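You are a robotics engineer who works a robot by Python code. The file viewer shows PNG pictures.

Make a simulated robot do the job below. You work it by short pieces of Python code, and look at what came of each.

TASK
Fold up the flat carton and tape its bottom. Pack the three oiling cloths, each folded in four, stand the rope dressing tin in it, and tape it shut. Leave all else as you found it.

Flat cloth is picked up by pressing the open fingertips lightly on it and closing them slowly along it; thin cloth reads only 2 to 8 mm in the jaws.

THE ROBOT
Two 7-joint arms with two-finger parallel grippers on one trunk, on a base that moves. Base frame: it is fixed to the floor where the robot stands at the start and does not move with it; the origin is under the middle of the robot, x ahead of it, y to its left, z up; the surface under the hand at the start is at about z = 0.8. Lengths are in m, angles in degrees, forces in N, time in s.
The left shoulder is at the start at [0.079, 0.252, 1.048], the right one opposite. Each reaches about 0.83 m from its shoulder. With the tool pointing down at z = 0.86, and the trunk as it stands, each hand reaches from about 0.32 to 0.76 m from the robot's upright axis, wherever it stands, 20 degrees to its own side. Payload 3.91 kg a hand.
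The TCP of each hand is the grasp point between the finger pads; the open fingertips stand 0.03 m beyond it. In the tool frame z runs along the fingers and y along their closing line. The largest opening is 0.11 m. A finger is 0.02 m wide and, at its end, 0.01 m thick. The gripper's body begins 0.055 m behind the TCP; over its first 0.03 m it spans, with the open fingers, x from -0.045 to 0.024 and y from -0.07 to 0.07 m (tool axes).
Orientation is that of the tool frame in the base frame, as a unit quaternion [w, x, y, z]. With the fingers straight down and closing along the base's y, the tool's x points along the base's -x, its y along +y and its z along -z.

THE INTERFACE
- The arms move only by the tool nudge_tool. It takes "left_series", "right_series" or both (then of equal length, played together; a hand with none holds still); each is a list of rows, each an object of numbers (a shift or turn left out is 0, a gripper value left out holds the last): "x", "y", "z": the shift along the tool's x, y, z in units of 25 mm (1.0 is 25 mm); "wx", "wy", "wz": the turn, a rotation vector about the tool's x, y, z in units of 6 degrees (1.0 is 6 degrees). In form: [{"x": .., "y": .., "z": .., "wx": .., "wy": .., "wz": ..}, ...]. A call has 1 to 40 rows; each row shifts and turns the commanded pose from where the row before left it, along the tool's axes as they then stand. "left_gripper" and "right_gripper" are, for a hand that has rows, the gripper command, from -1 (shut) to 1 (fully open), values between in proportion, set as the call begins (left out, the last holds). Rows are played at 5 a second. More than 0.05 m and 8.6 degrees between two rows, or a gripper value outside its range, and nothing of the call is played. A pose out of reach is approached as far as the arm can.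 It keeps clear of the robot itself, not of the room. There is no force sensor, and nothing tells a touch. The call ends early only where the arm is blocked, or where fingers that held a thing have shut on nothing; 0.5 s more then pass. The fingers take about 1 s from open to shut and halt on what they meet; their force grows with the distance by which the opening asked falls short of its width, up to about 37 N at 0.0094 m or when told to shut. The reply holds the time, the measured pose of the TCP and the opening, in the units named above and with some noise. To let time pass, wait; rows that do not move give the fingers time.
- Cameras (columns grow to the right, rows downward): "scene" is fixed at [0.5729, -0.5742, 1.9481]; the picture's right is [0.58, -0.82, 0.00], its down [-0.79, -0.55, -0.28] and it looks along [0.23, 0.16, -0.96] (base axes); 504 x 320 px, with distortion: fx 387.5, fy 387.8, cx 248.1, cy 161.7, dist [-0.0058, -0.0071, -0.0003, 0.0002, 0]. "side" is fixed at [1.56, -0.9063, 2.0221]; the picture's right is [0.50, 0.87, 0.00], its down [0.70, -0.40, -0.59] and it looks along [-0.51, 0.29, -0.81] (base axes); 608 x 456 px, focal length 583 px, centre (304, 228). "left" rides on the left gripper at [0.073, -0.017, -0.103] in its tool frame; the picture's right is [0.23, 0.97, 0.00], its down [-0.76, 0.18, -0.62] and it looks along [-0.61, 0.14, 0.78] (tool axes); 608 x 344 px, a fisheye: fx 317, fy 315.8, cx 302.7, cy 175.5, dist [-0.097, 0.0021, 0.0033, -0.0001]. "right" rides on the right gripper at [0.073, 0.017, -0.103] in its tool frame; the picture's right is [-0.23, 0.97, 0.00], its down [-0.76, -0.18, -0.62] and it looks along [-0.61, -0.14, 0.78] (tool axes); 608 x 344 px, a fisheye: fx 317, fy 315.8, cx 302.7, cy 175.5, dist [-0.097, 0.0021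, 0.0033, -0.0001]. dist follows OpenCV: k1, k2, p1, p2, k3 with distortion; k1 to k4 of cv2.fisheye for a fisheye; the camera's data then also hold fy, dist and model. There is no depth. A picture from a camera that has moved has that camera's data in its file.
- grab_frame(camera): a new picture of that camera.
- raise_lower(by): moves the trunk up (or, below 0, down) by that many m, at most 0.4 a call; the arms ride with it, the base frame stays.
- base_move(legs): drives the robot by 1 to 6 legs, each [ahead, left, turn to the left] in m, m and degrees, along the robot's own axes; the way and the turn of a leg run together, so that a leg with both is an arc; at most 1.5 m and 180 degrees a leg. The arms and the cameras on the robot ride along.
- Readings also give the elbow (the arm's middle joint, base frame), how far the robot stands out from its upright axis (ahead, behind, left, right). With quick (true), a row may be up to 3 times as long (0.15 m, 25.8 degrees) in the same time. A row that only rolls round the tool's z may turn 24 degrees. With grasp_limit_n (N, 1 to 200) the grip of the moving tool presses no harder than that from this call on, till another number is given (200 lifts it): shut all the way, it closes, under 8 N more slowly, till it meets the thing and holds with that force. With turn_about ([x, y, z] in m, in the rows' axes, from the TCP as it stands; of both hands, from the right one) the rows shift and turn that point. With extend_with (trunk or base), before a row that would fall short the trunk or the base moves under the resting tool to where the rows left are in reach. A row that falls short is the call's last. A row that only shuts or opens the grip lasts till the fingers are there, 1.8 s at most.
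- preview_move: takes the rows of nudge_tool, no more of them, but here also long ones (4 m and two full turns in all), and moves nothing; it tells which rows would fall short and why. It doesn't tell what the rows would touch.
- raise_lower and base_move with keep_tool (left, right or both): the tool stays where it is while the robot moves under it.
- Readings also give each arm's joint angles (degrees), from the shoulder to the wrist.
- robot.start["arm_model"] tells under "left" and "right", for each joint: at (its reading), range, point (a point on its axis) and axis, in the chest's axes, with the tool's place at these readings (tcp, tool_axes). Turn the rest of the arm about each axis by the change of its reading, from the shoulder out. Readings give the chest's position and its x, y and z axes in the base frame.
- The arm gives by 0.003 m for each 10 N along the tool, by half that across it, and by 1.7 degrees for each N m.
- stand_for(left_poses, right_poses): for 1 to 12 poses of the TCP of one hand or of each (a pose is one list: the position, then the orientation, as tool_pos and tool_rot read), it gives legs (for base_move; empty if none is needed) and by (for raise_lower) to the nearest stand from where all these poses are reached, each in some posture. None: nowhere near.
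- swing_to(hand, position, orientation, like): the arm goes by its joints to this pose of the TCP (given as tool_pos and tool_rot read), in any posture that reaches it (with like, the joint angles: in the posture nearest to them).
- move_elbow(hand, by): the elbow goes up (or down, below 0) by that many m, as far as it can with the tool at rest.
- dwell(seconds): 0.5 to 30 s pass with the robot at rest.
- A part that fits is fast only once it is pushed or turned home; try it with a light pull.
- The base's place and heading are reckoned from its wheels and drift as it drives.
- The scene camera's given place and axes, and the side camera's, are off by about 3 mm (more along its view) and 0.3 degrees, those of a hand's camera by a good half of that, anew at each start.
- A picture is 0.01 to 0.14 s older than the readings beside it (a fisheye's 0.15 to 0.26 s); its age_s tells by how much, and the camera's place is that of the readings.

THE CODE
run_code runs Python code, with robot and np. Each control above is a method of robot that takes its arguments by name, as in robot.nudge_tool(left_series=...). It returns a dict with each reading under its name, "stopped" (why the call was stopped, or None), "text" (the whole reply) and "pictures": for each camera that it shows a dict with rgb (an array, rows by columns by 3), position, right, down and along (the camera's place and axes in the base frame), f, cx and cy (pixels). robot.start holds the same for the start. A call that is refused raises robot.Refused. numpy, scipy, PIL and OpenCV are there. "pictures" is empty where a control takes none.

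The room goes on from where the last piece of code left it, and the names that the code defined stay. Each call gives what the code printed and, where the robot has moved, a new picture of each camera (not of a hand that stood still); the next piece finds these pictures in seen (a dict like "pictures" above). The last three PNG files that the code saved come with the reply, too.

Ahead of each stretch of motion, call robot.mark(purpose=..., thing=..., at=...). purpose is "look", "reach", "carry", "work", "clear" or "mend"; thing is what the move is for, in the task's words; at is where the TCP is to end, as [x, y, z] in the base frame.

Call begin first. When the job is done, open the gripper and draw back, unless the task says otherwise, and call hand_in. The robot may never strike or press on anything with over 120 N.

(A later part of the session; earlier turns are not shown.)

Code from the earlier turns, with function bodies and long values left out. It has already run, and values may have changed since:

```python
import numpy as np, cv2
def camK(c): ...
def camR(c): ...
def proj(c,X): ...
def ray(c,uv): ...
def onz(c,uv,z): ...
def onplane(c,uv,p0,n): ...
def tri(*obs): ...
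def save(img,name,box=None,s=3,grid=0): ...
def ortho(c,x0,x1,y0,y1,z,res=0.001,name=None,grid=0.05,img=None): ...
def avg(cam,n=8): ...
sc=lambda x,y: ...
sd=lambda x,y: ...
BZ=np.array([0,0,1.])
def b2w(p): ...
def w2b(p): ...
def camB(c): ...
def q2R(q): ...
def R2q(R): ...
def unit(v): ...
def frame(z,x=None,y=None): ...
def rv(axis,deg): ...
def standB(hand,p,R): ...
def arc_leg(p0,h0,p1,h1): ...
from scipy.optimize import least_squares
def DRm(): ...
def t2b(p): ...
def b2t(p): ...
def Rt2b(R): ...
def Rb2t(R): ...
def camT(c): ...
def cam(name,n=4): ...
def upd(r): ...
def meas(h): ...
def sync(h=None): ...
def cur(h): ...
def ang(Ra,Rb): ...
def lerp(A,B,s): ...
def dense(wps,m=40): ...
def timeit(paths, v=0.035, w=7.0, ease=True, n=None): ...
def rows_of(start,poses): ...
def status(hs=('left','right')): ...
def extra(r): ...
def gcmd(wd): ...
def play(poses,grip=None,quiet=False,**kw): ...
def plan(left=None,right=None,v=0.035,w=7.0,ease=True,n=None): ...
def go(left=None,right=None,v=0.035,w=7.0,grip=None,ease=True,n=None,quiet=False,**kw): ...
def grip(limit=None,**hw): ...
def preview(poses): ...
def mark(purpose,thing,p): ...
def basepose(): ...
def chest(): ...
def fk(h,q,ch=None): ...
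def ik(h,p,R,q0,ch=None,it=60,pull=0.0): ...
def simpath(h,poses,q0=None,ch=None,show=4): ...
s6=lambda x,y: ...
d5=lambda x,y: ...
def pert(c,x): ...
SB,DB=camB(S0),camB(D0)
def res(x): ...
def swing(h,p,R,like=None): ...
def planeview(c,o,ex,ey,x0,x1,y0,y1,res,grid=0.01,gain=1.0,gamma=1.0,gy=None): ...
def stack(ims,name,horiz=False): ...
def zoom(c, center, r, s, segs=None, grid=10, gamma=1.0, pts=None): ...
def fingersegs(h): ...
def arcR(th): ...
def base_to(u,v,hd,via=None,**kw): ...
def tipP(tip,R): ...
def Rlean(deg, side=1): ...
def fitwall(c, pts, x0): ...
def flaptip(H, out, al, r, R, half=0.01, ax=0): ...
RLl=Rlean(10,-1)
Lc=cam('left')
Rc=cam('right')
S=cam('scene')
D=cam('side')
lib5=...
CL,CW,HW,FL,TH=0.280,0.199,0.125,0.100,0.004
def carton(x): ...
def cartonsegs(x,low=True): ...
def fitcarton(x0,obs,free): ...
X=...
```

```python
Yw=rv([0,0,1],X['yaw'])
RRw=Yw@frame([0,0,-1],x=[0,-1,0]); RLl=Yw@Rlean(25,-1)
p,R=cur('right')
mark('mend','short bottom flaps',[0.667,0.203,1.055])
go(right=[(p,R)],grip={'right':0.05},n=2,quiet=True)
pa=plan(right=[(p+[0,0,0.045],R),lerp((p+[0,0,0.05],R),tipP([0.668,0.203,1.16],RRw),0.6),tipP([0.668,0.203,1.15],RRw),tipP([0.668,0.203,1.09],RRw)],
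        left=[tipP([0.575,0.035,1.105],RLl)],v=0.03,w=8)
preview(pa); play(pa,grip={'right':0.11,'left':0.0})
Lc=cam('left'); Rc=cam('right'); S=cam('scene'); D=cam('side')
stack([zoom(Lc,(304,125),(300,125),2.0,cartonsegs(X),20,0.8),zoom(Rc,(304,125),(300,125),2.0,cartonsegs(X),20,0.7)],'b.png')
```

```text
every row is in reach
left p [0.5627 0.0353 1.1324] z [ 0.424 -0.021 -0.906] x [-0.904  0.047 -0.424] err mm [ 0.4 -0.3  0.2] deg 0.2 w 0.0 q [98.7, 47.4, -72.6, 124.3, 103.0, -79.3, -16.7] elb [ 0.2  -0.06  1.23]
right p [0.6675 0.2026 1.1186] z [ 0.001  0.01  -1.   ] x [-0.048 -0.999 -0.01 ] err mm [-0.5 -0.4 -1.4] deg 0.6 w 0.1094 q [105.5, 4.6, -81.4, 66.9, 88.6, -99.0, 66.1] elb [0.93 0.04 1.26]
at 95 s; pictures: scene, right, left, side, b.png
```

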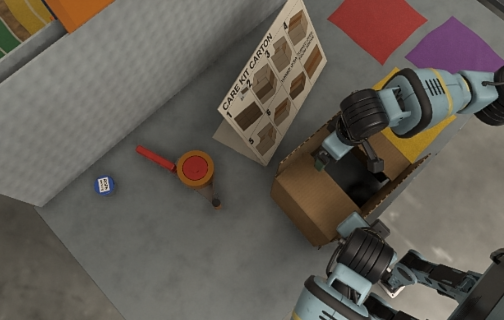

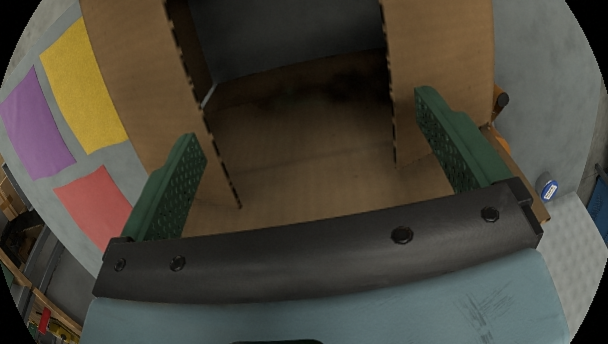

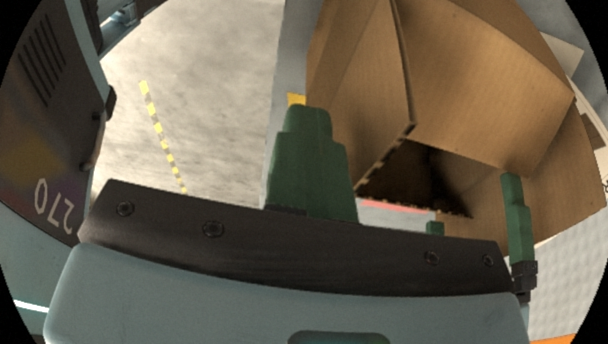

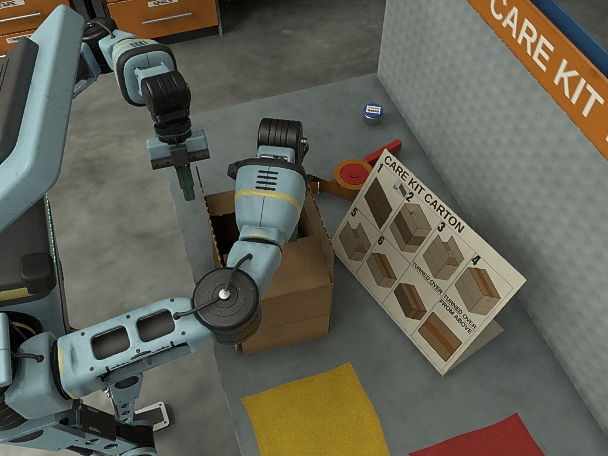

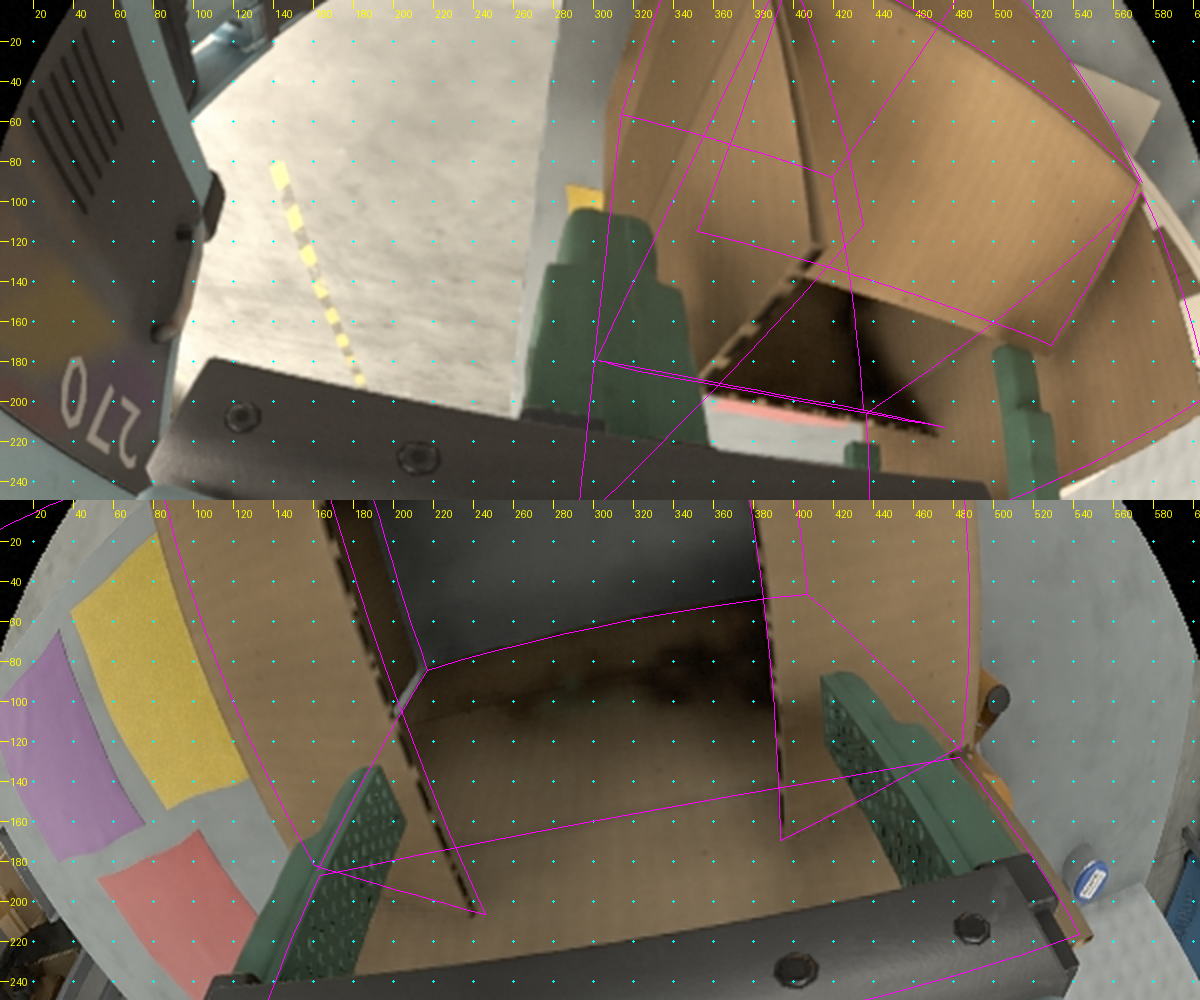

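```python
def err(h): return (meas(h)[0]-cur(h)[0])*1000
mark('work','short bottom flaps',[0.669,0.203,1.05])
go(right=[tipP([0.669,0.203,1.020],RRw)],v=0.015)
nL=Yw@[0,-1,0]; HN=np.array([0.575,0.068,1.031])
mark('work','long bottom flap',flaptip(HN,nL,88,0.072,RLl,ax=1,half=0.008)[0])
go(left=[flaptip(HN,nL,a,0.072,RLl,ax=1,half=0.008) for a in (0,12,25)],v=0.012); status(['right'])
if np.linalg.norm(err('left'))<5:
    go(left=[flaptip(HN,nL,a,0.072,RLl,ax=1,half=0.008) for a in (35,45,55,65,75,83)],v=0.014); status(['right'])
Lc=cam('left'); Rc=cam('right'); S=cam('scene'); D=cam('side')
X.update(aR=95,aL=95,aN=83)
stack([zoom(Lc,(304,125),(300,125),2.0,cartonsegs(X),20,0.8),zoom(Rc,(304,125),(300,125),2.0,cartonsegs(X),20,0.7)],'b.png')
```

```text
right p [0.6686 0.2033 1.05  ] z [-0.001  0.008 -1.   ] x [-0.046 -0.999 -0.008] err mm [-0.4  0.3  0. ] deg 0.5 w 0.1098 q [99.1, 5.6, -83.7, 68.6, 84.0, -93.9, 66.3] elb [0.93 0.04 1.22]
left p [0.5636 0.0886 1.1294] z [ 0.426 -0.026 -0.905] x [-0.903  0.05  -0.426] err mm [ 0.2 -2.   2. ] deg 0.5 w 0.0 q [97.8, 43.2, -72.8, 112.5, 102.7, -81.3, -24.7] elb [ 0.22 -0.05  1.23]
right p [0.6694 0.204  1.05  ] z [-0.001  0.014 -1.   ] x [-0.048 -0.999 -0.014] err mm [0.4 1.  0. ] deg 0.8 w 0.1094 q [99.1, 5.6, -83.8, 68.6, 83.8, -93.8, 66.3] elb [0.93 0.04 1.22]
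left p [0.5677 0.1402 1.0738] z [ 0.431 -0.017 -0.902] x [-0.901  0.05  -0.431] err mm [1.9 0.5 3.9] deg 0.7 w 0.0 q [93.5, 39.4, -76.3, 102.0, 98.0, -77.2, -33.3] elb [ 0.24 -0.03  1.2 ]
right p [0.6694 0.2025 1.0493] z [ 0.001  0.007 -1.   ] x [-0.043 -0.999 -0.007] err mm [ 0.4 -0.5 -0.7] deg 0.5 w 0.1094 q [99.2, 5.6, -83.7, 68.9, 84.1, -94.1, 66.3] elb [0.93 0.04 1.22]
at 100 s; pictures: scene, right, left, side, b.png
```

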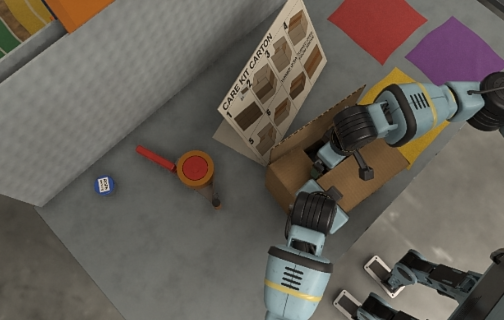

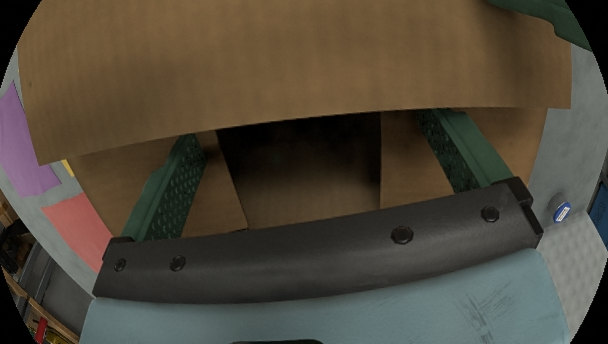

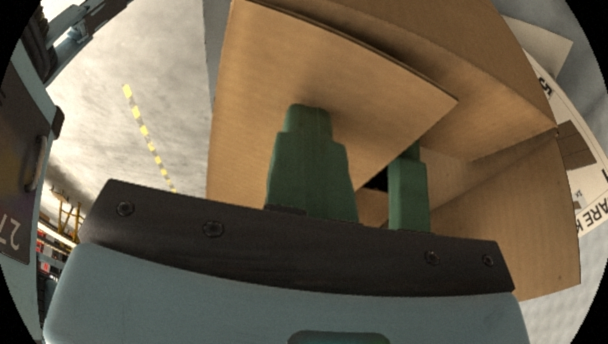

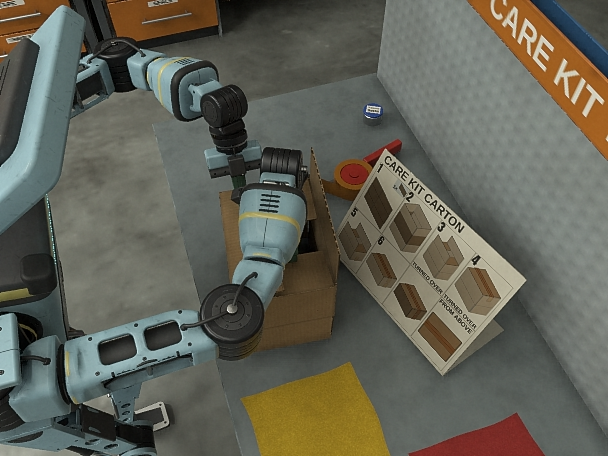

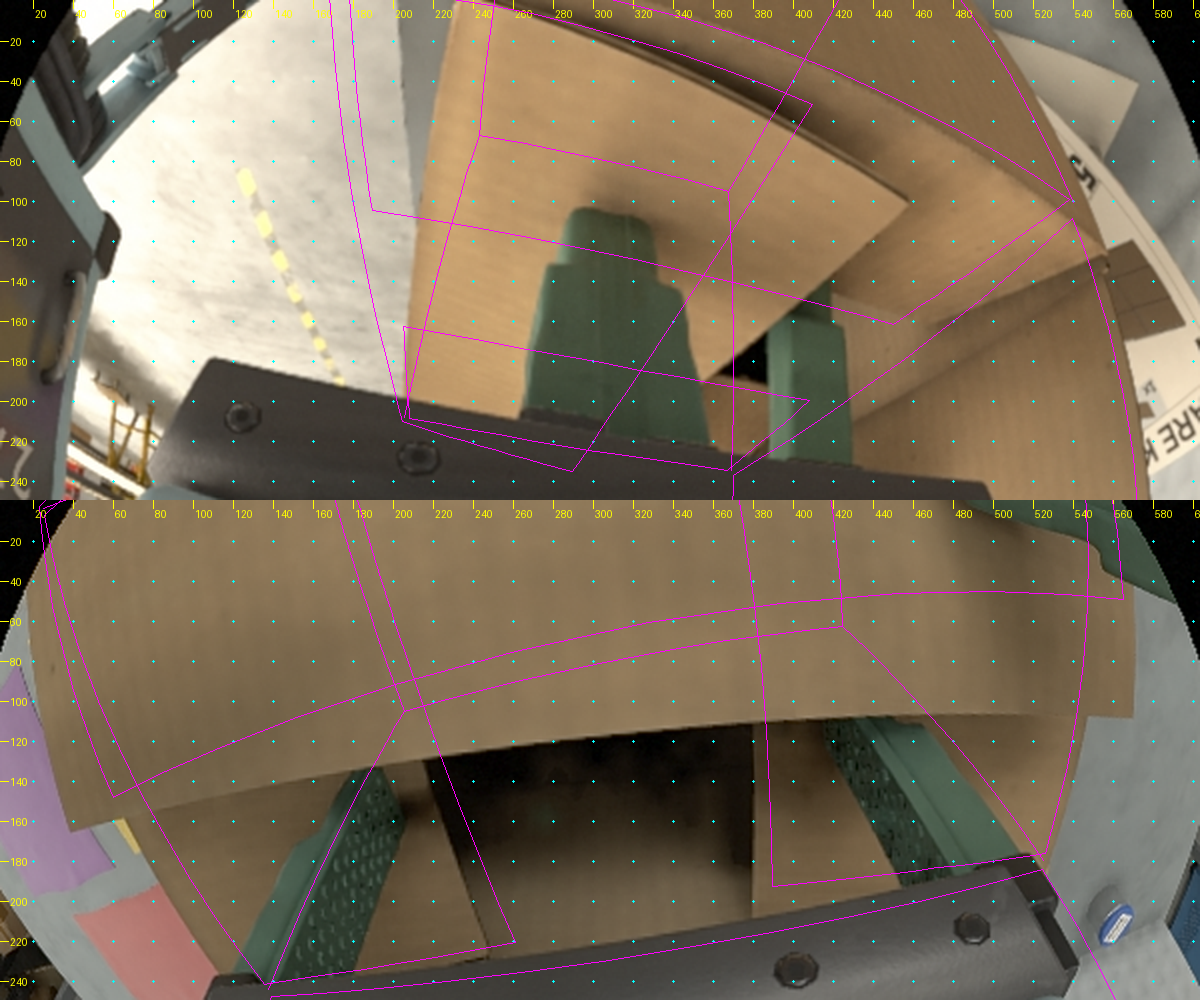

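```python
stack([zoom(S,(335,170),(95,85),4.2,cartonsegs(X),10,0.7),zoom(D,(275,250),(75,110),4,cartonsegs(X),10,0.7)],'a.png',True)
print('tNL',*tri((Lc,(458,101)),(Rc,(570,108))))
print('hLF',*tri((Lc,(556,127)),(Rc,(526,186))))
```

```text
tNL [0.533  0.1974 1.0555] 0.0014670216900360277
hLF [0.5343 0.2763 1.037 ] 0.006874338000066578
at 100 s; pictures: a.png
```

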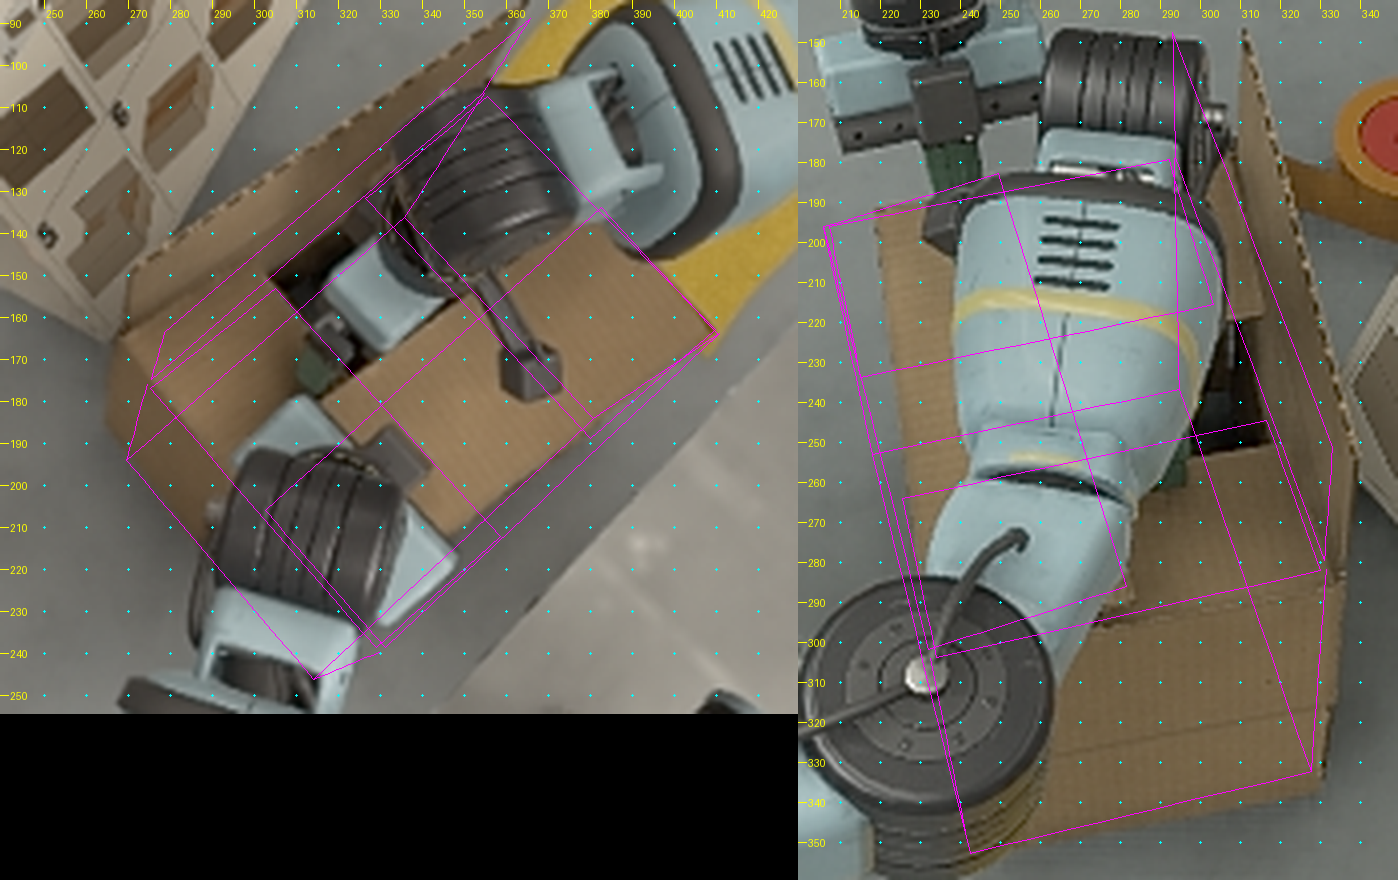

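```python
X=fitcarton(X,[(S,dict(hLF=(267,166),tFL=(271,148),bLF=(264.5,186),hRN=(409.5,164))),
 (D,dict(hLN=(219,191.5),tFL=(311,146.5),tFR=(339,256),hRF=(336,286),bRF=(330,337),dRF=(332,316),tNR=(283,290))),
 (Lc,dict(tNL=(458,101),hLF=(556,127))),(Rc,dict(tNL=(570,108),tNR=(38,165)))],['u','v','yaw','skew','zt','aN','aF'])
stack([zoom(Lc,(304,125),(300,125),2.0,cartonsegs(X),20,0.8),zoom(Rc,(304,125),(300,125),2.0,cartonsegs(X),20,0.7)],'b.png')
print({k:v for k,v in carton(X).items() if k[0] in 'ct'})
```

```text
{'u': 0.6701, 'v': 0.1796, 'yaw': -8.3918, 'skew': -0.5379, 'zt': 1.0303, 'aR': 95, 'aL': 95, 'aN': 76.6193, 'aF': -4.7815} res [ 4.1 -0.3  0.8  0.3  1.7 -1.1  0.  -1.1  0.6  0.4 -0.1  0.4  0.6 -2.4 -4.3 -1.1 -0.8 -1.8 -1.2 -1.4 -1.3 -4.6  1.   9.  -4.4 -0.5 -0.8 -0.8  3.5 -0.1]
{'cRF': array([0.8222, 0.2577, 1.0303]), 'tRF': array([0.7231, 0.2684, 1.0216]), 'tFR': array([0.8204, 0.2664, 1.134 ]), 'cRN': array([0.795 , 0.0606, 1.0303]), 'tRN': array([0.6967, 0.0772, 1.0216]), 'tNR': array([0.8062, 0.1573, 1.0575]), 'cLF': array([0.5452, 0.2986, 1.0303]), 'tLF': array([0.6434, 0.282 , 1.0216]), 'tFL': array([0.5493, 0.3064, 1.134 ]), 'cLN': array([0.518 , 0.1015, 1.0303]), 'tLN': array([0.6171, 0.0908, 1.0216]), 'tNL': array([0.5351, 0.1973, 1.0575])}
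at 100 s; pictures: b.png
```

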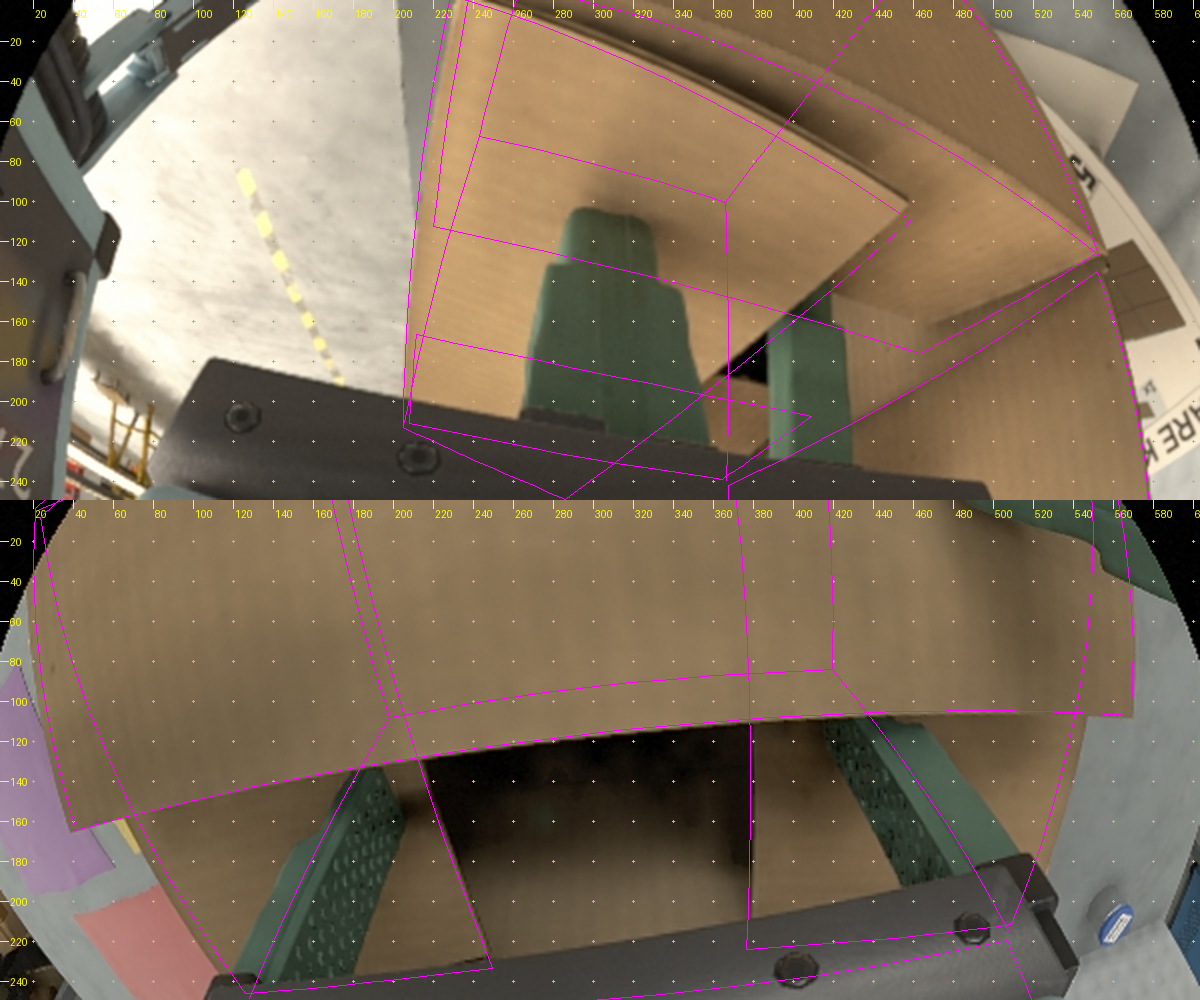

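```python
p,R=cur('left')
mark('work','long bottom flap',p-[0,0,0.009])
go(left=[(p+[0,0.002,-0.009],R)],v=0.006)
Yw=rv([0,0,1],-6); RRf=Yw@frame([0,np.sin(np.radians(12)),-np.cos(np.radians(12))],x=[0,-1,0])
nF=Yw@[0,1,0]; HF=np.array([0.688,0.279,1.034])
pa=plan(right=[tipP([0.672,0.215,1.10],RRw),tipP([0.68,0.24,1.16],RRf),tipP([0.69,0.315,1.16],RRf),tipP([0.69,0.315,1.115],RRf)]+[flaptip(HF,nF,a,0.075,RRf) for a in (0,12,25,38)],v=0.02)
preview(pa)
mark('work','long bottom flap',flaptip(HF,nF,88,0.075,RRf)[0])
play(pa); status(['left'])
Lc=cam('left'); Rc=cam('right'); S=cam('scene'); D=cam('side')
X.update(aR=90,aL=90,aN=88,aF=38)
stack([zoom(Lc,(304,125),(300,125),2.0,cartonsegs(X),20,0.8),zoom(Rc,(304,125),(300,125),2.0,cartonsegs(X),20,0.7)],'b.png')
```

```text
left p [0.5676 0.1408 1.0682] z [ 0.431 -0.017 -0.902] x [-0.901  0.05  -0.431] err mm [ 1.8 -0.8  7.3] deg 0.7 w 0.0 q [92.8, 39.3, -76.5, 101.6, 97.6, -76.8, -33.8] elb [ 0.24 -0.03  1.2 ]
every row is in reach
right p [0.6849 0.2364 1.1301] z [ 0.016  0.225 -0.974] x [-0.114 -0.967 -0.226] err mm [1.4 1.  0.9] deg 1.3 w 0.1094 q [107.3, 7.7, -82.9, 71.1, 79.6, -93.9, 70.2] elb [0.94 0.04 1.27]
left p [0.5673 0.1405 1.0684] z [ 0.431 -0.021 -0.902] x [-0.901  0.049 -0.432] err mm [ 1.4 -1.1  7.5] deg 0.6 w 0.0 q [92.9, 39.3, -76.4, 101.5, 97.9, -77.0, -33.9] elb [ 0.24 -0.03  1.2 ]
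at 105 s; pictures: scene, right, left, side, b.png
```

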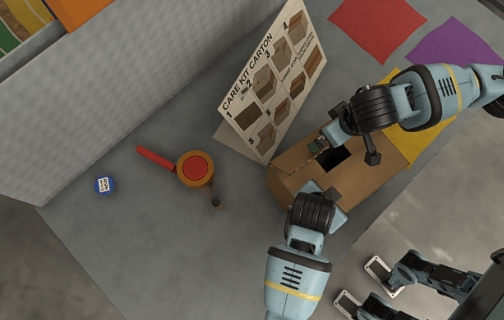

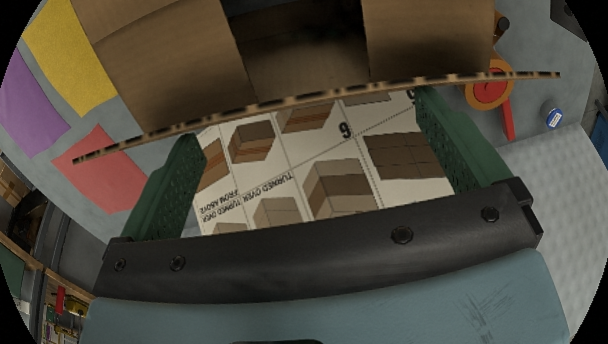

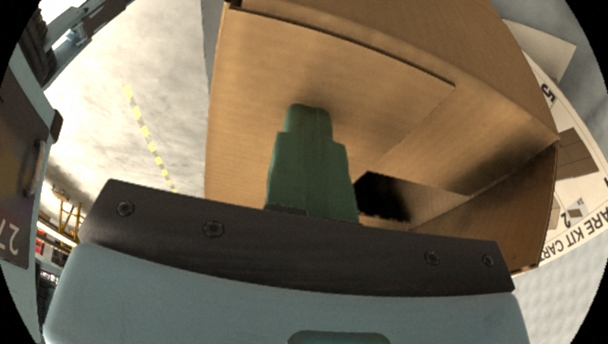

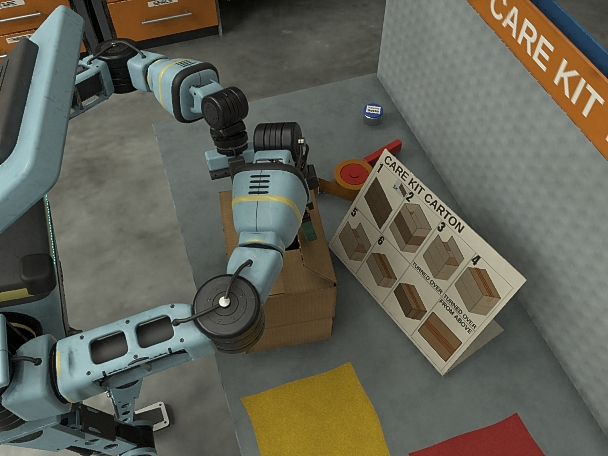

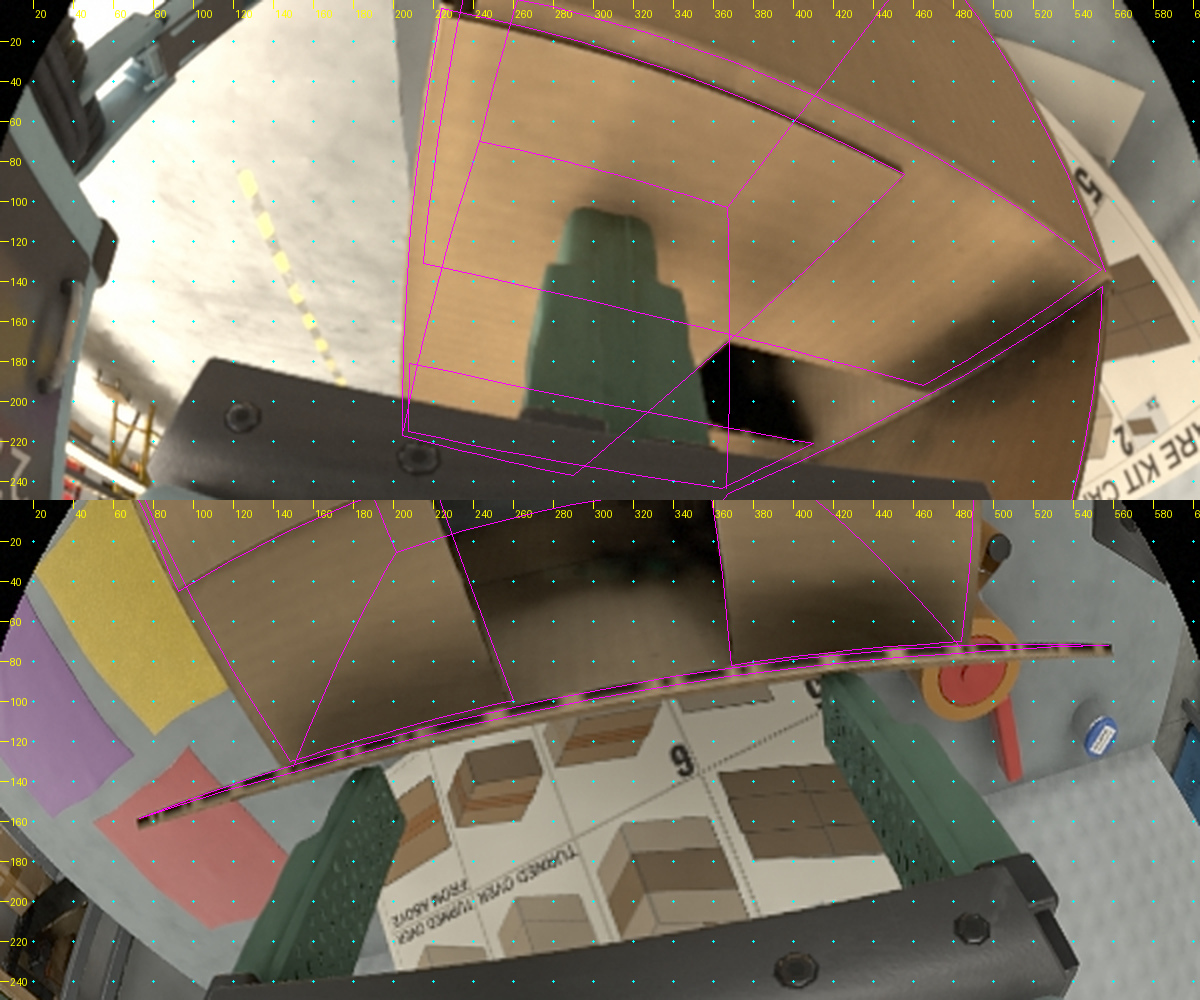

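```python
pa=plan(right=[flaptip(HF+[0.004,0,0],nF,a,0.075,RRf) for a in (50,62,74,84,92)],v=0.014)
preview(pa); play(pa); status(['left'])
Lc=cam('left'); Rc=cam('right'); S=cam('scene'); D=cam('side')
X.update(aF=90)
stack([zoom(Lc,(304,125),(300,125),2.0,cartonsegs(X),20,0.8),zoom(Rc,(304,125),(300,125),2.0,cartonsegs(X),20,0.7)],'b.png')
```

```text
every row is in reach
right p [0.6841 0.1987 1.0693] z [ 0.026  0.22  -0.975] x [-0.097 -0.97  -0.222] err mm [0.6 0.5 4.8] deg 0.9 w 0.1094 q [102.0, 11.1, -86.4, 82.7, 76.4, -90.9, 77.9] elb [0.96 0.04 1.24]
left p [0.5673 0.1406 1.0685] z [ 0.431 -0.02  -0.902] x [-0.901  0.051 -0.431] err mm [ 1.5 -1.   7.6] deg 0.7 w 0.0 q [92.7, 39.3, -76.5, 101.3, 97.7, -76.9, -34.0] elb [ 0.24 -0.03  1.2 ]
at 106 s; pictures: scene, right, side, b.png
```

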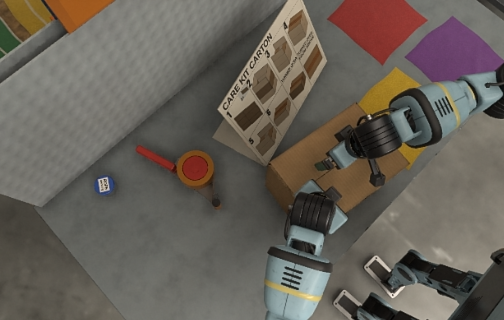

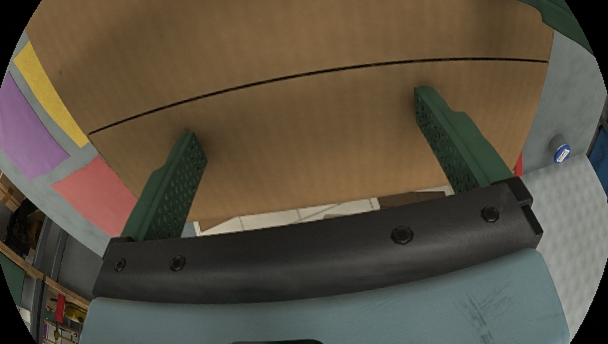

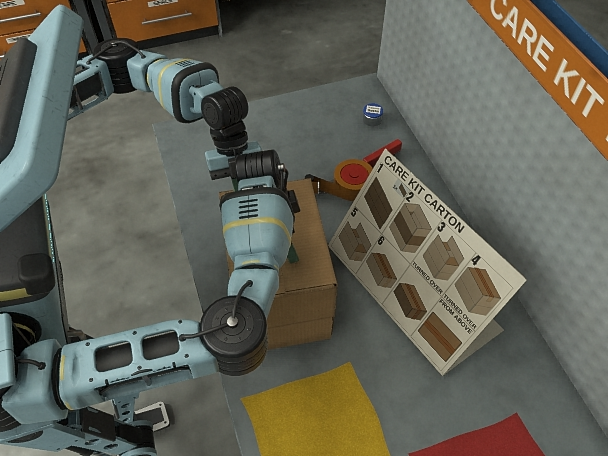

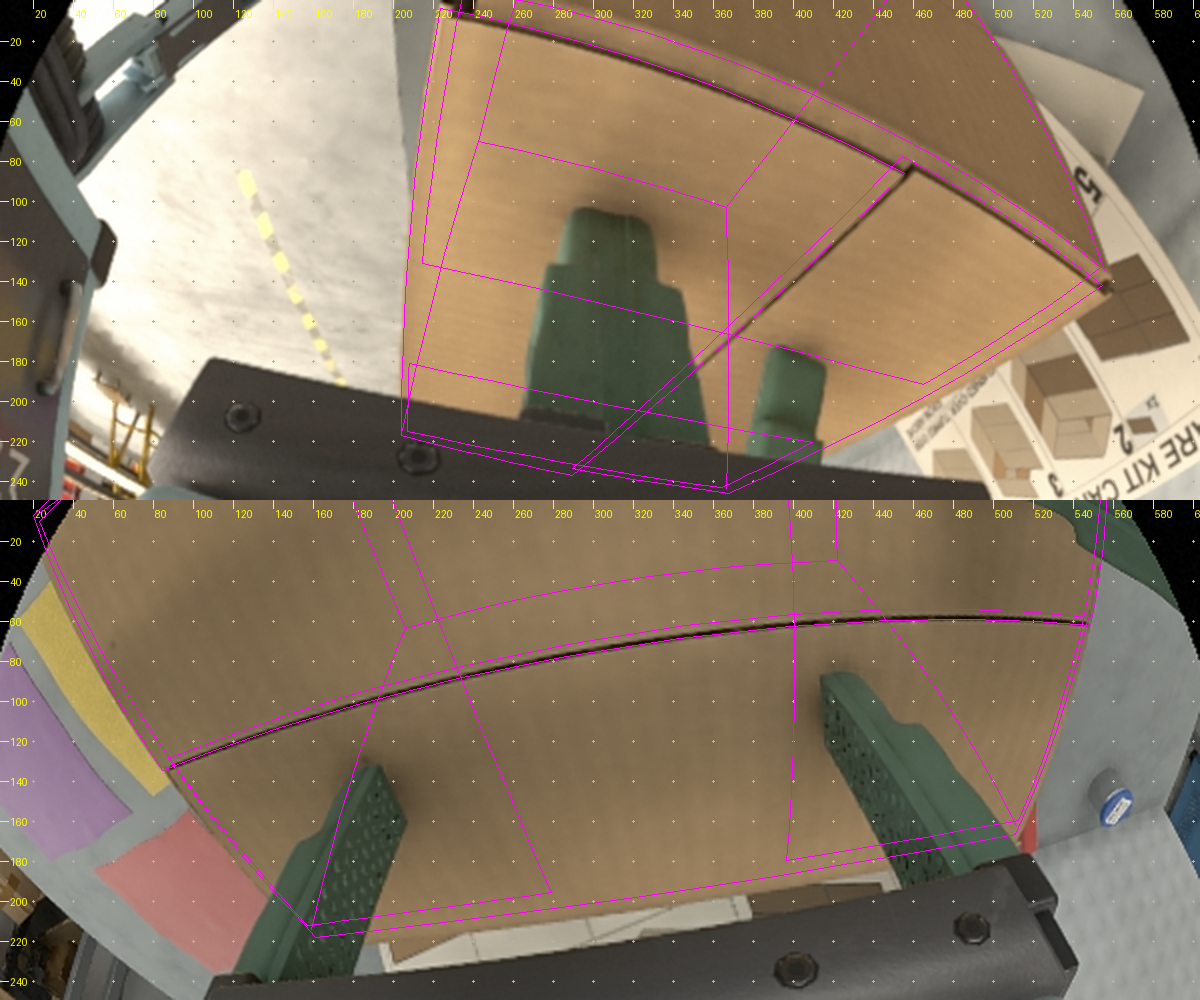

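```python
p,R=cur('left')
mark('clear','long bottom flap',[0.50,0.10,1.18])
go(left=[(p+[0,-0.005,0.04],R),(p+[-0.01,-0.03,0.08],R),(p+[-0.07,-0.04,0.12],R)],v=0.025); status(['right'])
Lc=cam('left'); Rc=cam('right'); S=cam('scene'); D=cam('side')
X.update(aN=45)
stack([zoom(Lc,(304,125),(300,125),2.0,cartonsegs(X),20,0.8),zoom(S,(335,170),(95,70),4.2,cartonsegs(X),10,0.7)],'b.png')
```

```text
left p [0.4968 0.1019 1.1807] z [ 0.422 -0.023 -0.906] x [-0.905  0.046 -0.423] err mm [ 1.   0.3 -0.2] deg 0.2 w 0.0 q [102.0, 50.0, -68.5, 107.8, 110.3, -89.2, -32.8] elb [ 0.19 -0.07  1.24]
right p [0.684  0.1985 1.0692] z [ 0.025  0.216 -0.976] x [-0.097 -0.971 -0.217] err mm [0.5 0.3 4.7] deg 0.6 w 0.1094 q [102.3, 11.1, -86.2, 83.0, 76.7, -91.2, 78.0] elb [0.96 0.04 1.24]
at 109 s; pictures: scene, left, side, b.png
```

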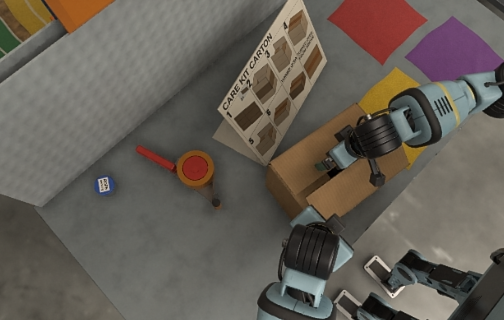

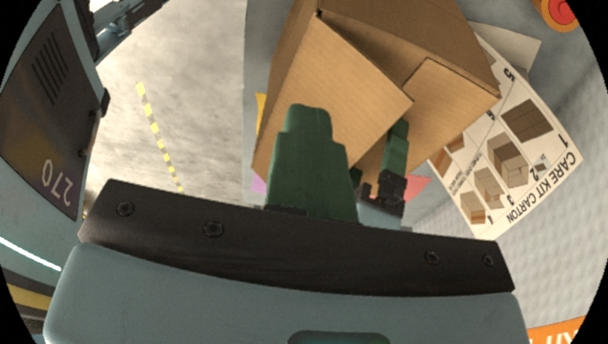

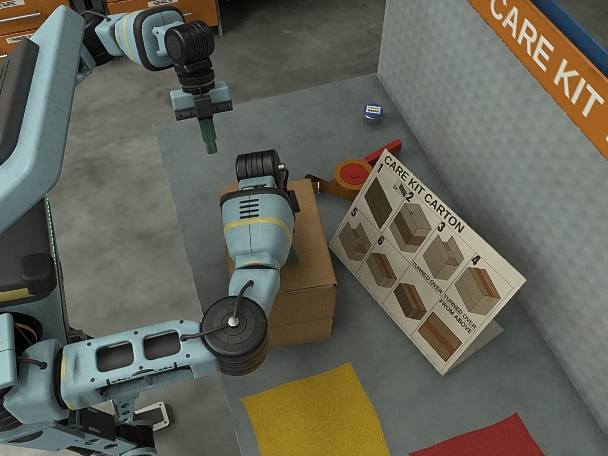

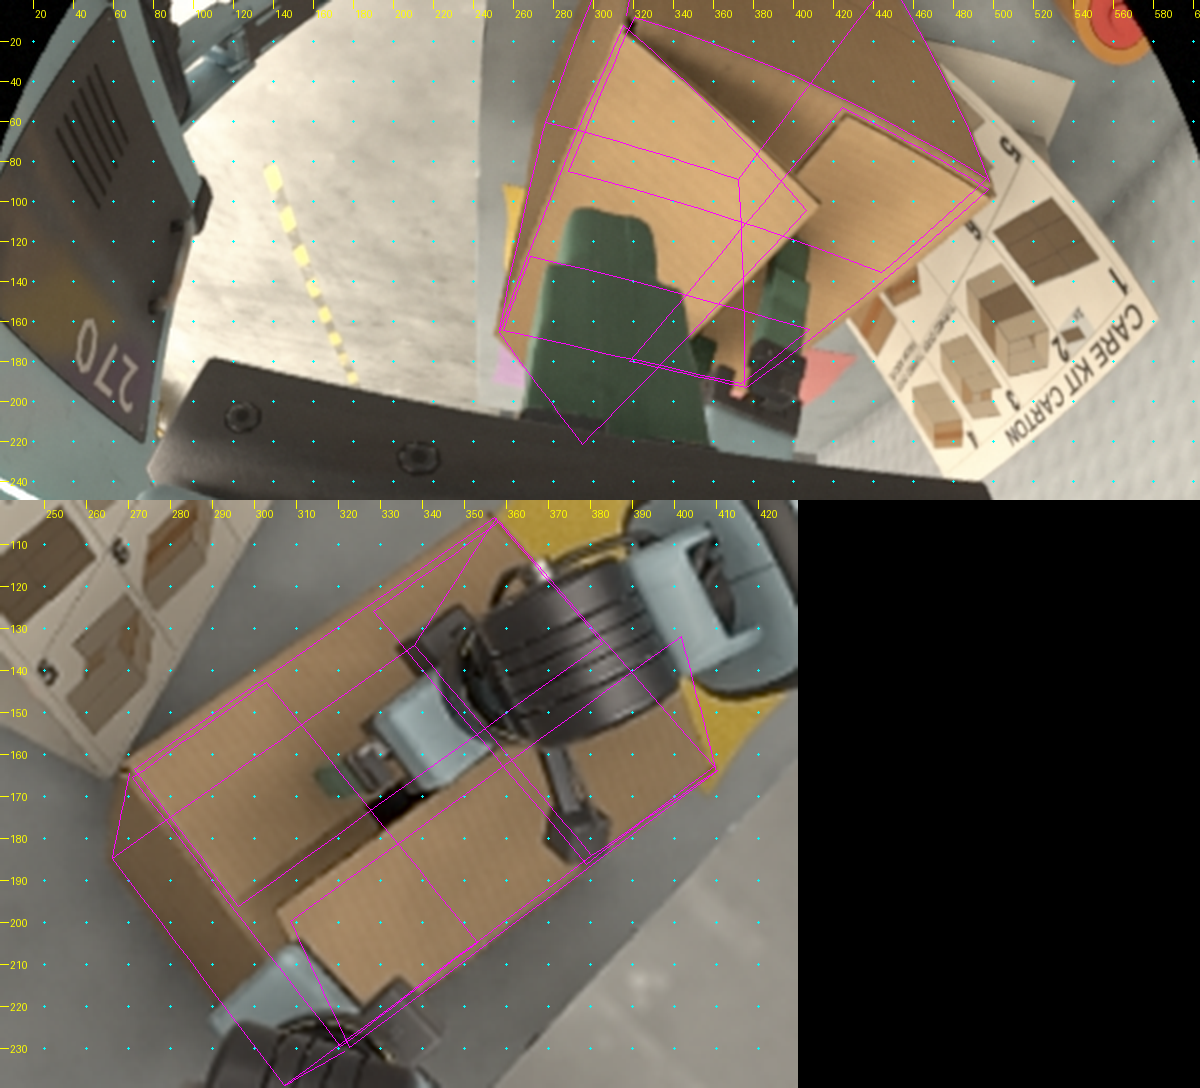

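```python
hn=onz(SB,(172.3,167),0.843); hf=onz(SB,(137,147.5),0.843); ro=np.array([0.3966,0.357,0.829]); rl=np.array([0.4225,0.4757,0.829])
ga=unit(hf-hn); gb=np.cross([0,0,-1],ga); print(hn,hf,ga,gb,[( (q-ro)@ga,(q-ro)@gb) for q in(hn,hf,rl)])
GUNHOME=dict(ro=ro,ga=ga,gb=gb)
p,R=cur('right')
mark('clear','long bottom flap',[0.70,0.23,1.20])
go(right=[(p+[0.001,0.008,0.035],R),(p+[0.003,0.03,0.065],R),(p+[0.005,0.035,0.10],R),(p+[0.03,0.0,0.135],R)],v=0.025)
mark('reach','tape gun',[0.37,0.55,0.84])
base_to(0.45,-0.20,62)
```

```text
[0.3762 0.5251 0.843 ] [0.3396 0.6447 0.843 ] [-0.2927  0.9562  0.    ] [0.9562 0.2927 0.    ] [(np.float64(0.1667201138199254), np.float64(0.029654230509140275)), (np.float64(0.29175416761154627), np.float64(0.029654230509140275)), (np.float64(0.10591992683549249), np.float64(0.05951024364900487))]
right p [0.7141 0.1979 1.1983] z [ 0.021  0.212 -0.977] x [-0.102 -0.972 -0.213] err mm [ 0.6 -0.2 -1.2] deg 0.3 w 0.1094 q [113.7, 14.0, -79.7, 81.4, 86.5, -100.9, 73.8] elb [0.98 0.03 1.3 ]
base (array([ 0.4594, -0.1986]), 61.46403843419393) [0.55, 0.28, 0.57, 0.37]
left p [0.5079 0.2607 1.1798] z [ 0.354 -0.23  -0.906] x [-0.765  0.487 -0.423] err mm [0. 0. 0.] deg 0.0 w 0.0 q [102.0, 50.0, -68.5, 107.8, 110.3, -89.2, -32.9] elb [0.15 0.26 1.24]
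right p [0.7443 0.2361 1.1981] z [ 0.122  0.175 -0.977] x [-0.568 -0.794 -0.214] err mm [0. 0. 0.] deg 0.0 w 0.1094 q [113.7, 13.9, -79.7, 81.3, 86.5, -100.9, 73.7] elb [ 0.89 -0.04  1.3 ]
at 114 s; pictures: scene, right, left, side
```

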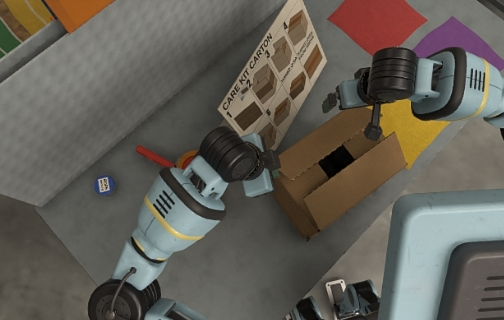

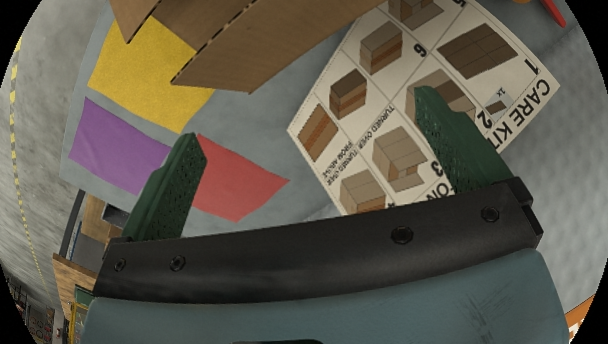

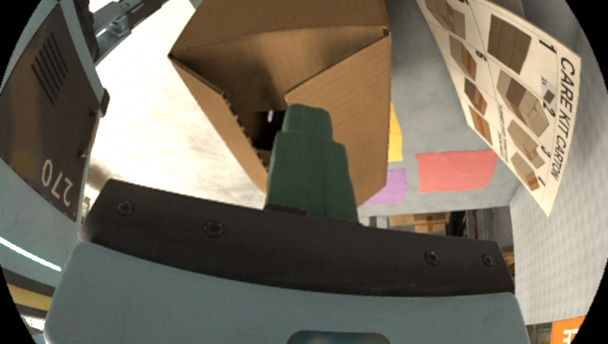

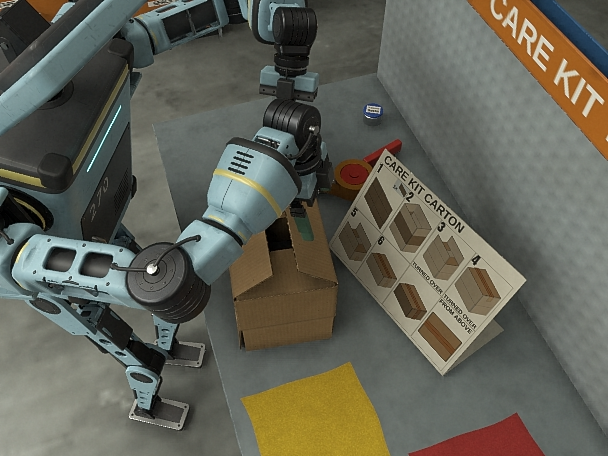

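```python
def Rgrip(lean): return frame(ga*np.sin(np.radians(lean))-BZ*np.cos(np.radians(lean)),x=-ga)
p1=ro+0.03*ga+0.03*gb; p1[2]=0.945
pa=plan(left=[([0.44,0.34,1.12],lerp(cur('left'),(p1,Rgrip(0)),0.5)[1]),(p1,Rgrip(0))],v=0.035,w=8)
preview(pa)
mark('reach','tape gun',p1)
play(pa,grip={'left':0.07})
Lg=cam('left',10)
save(255*(Lg['rgb']/255)**0.9,'a.png',(170,0,450,230),5,10)
```

```text
every row is in reach
left p [0.4166 0.3941 0.9459] z [-0.004  0.    -1.   ] x [ 0.288 -0.958 -0.002] err mm [ 0.1 -0.3  0.9] deg 0.4 w 0.0699 q [89.5, 51.2, -88.0, 90.5, 81.3, -81.8, 85.1] elb [0.15 0.25 1.18]
at 119 s; pictures: scene, left, side, a.png
```

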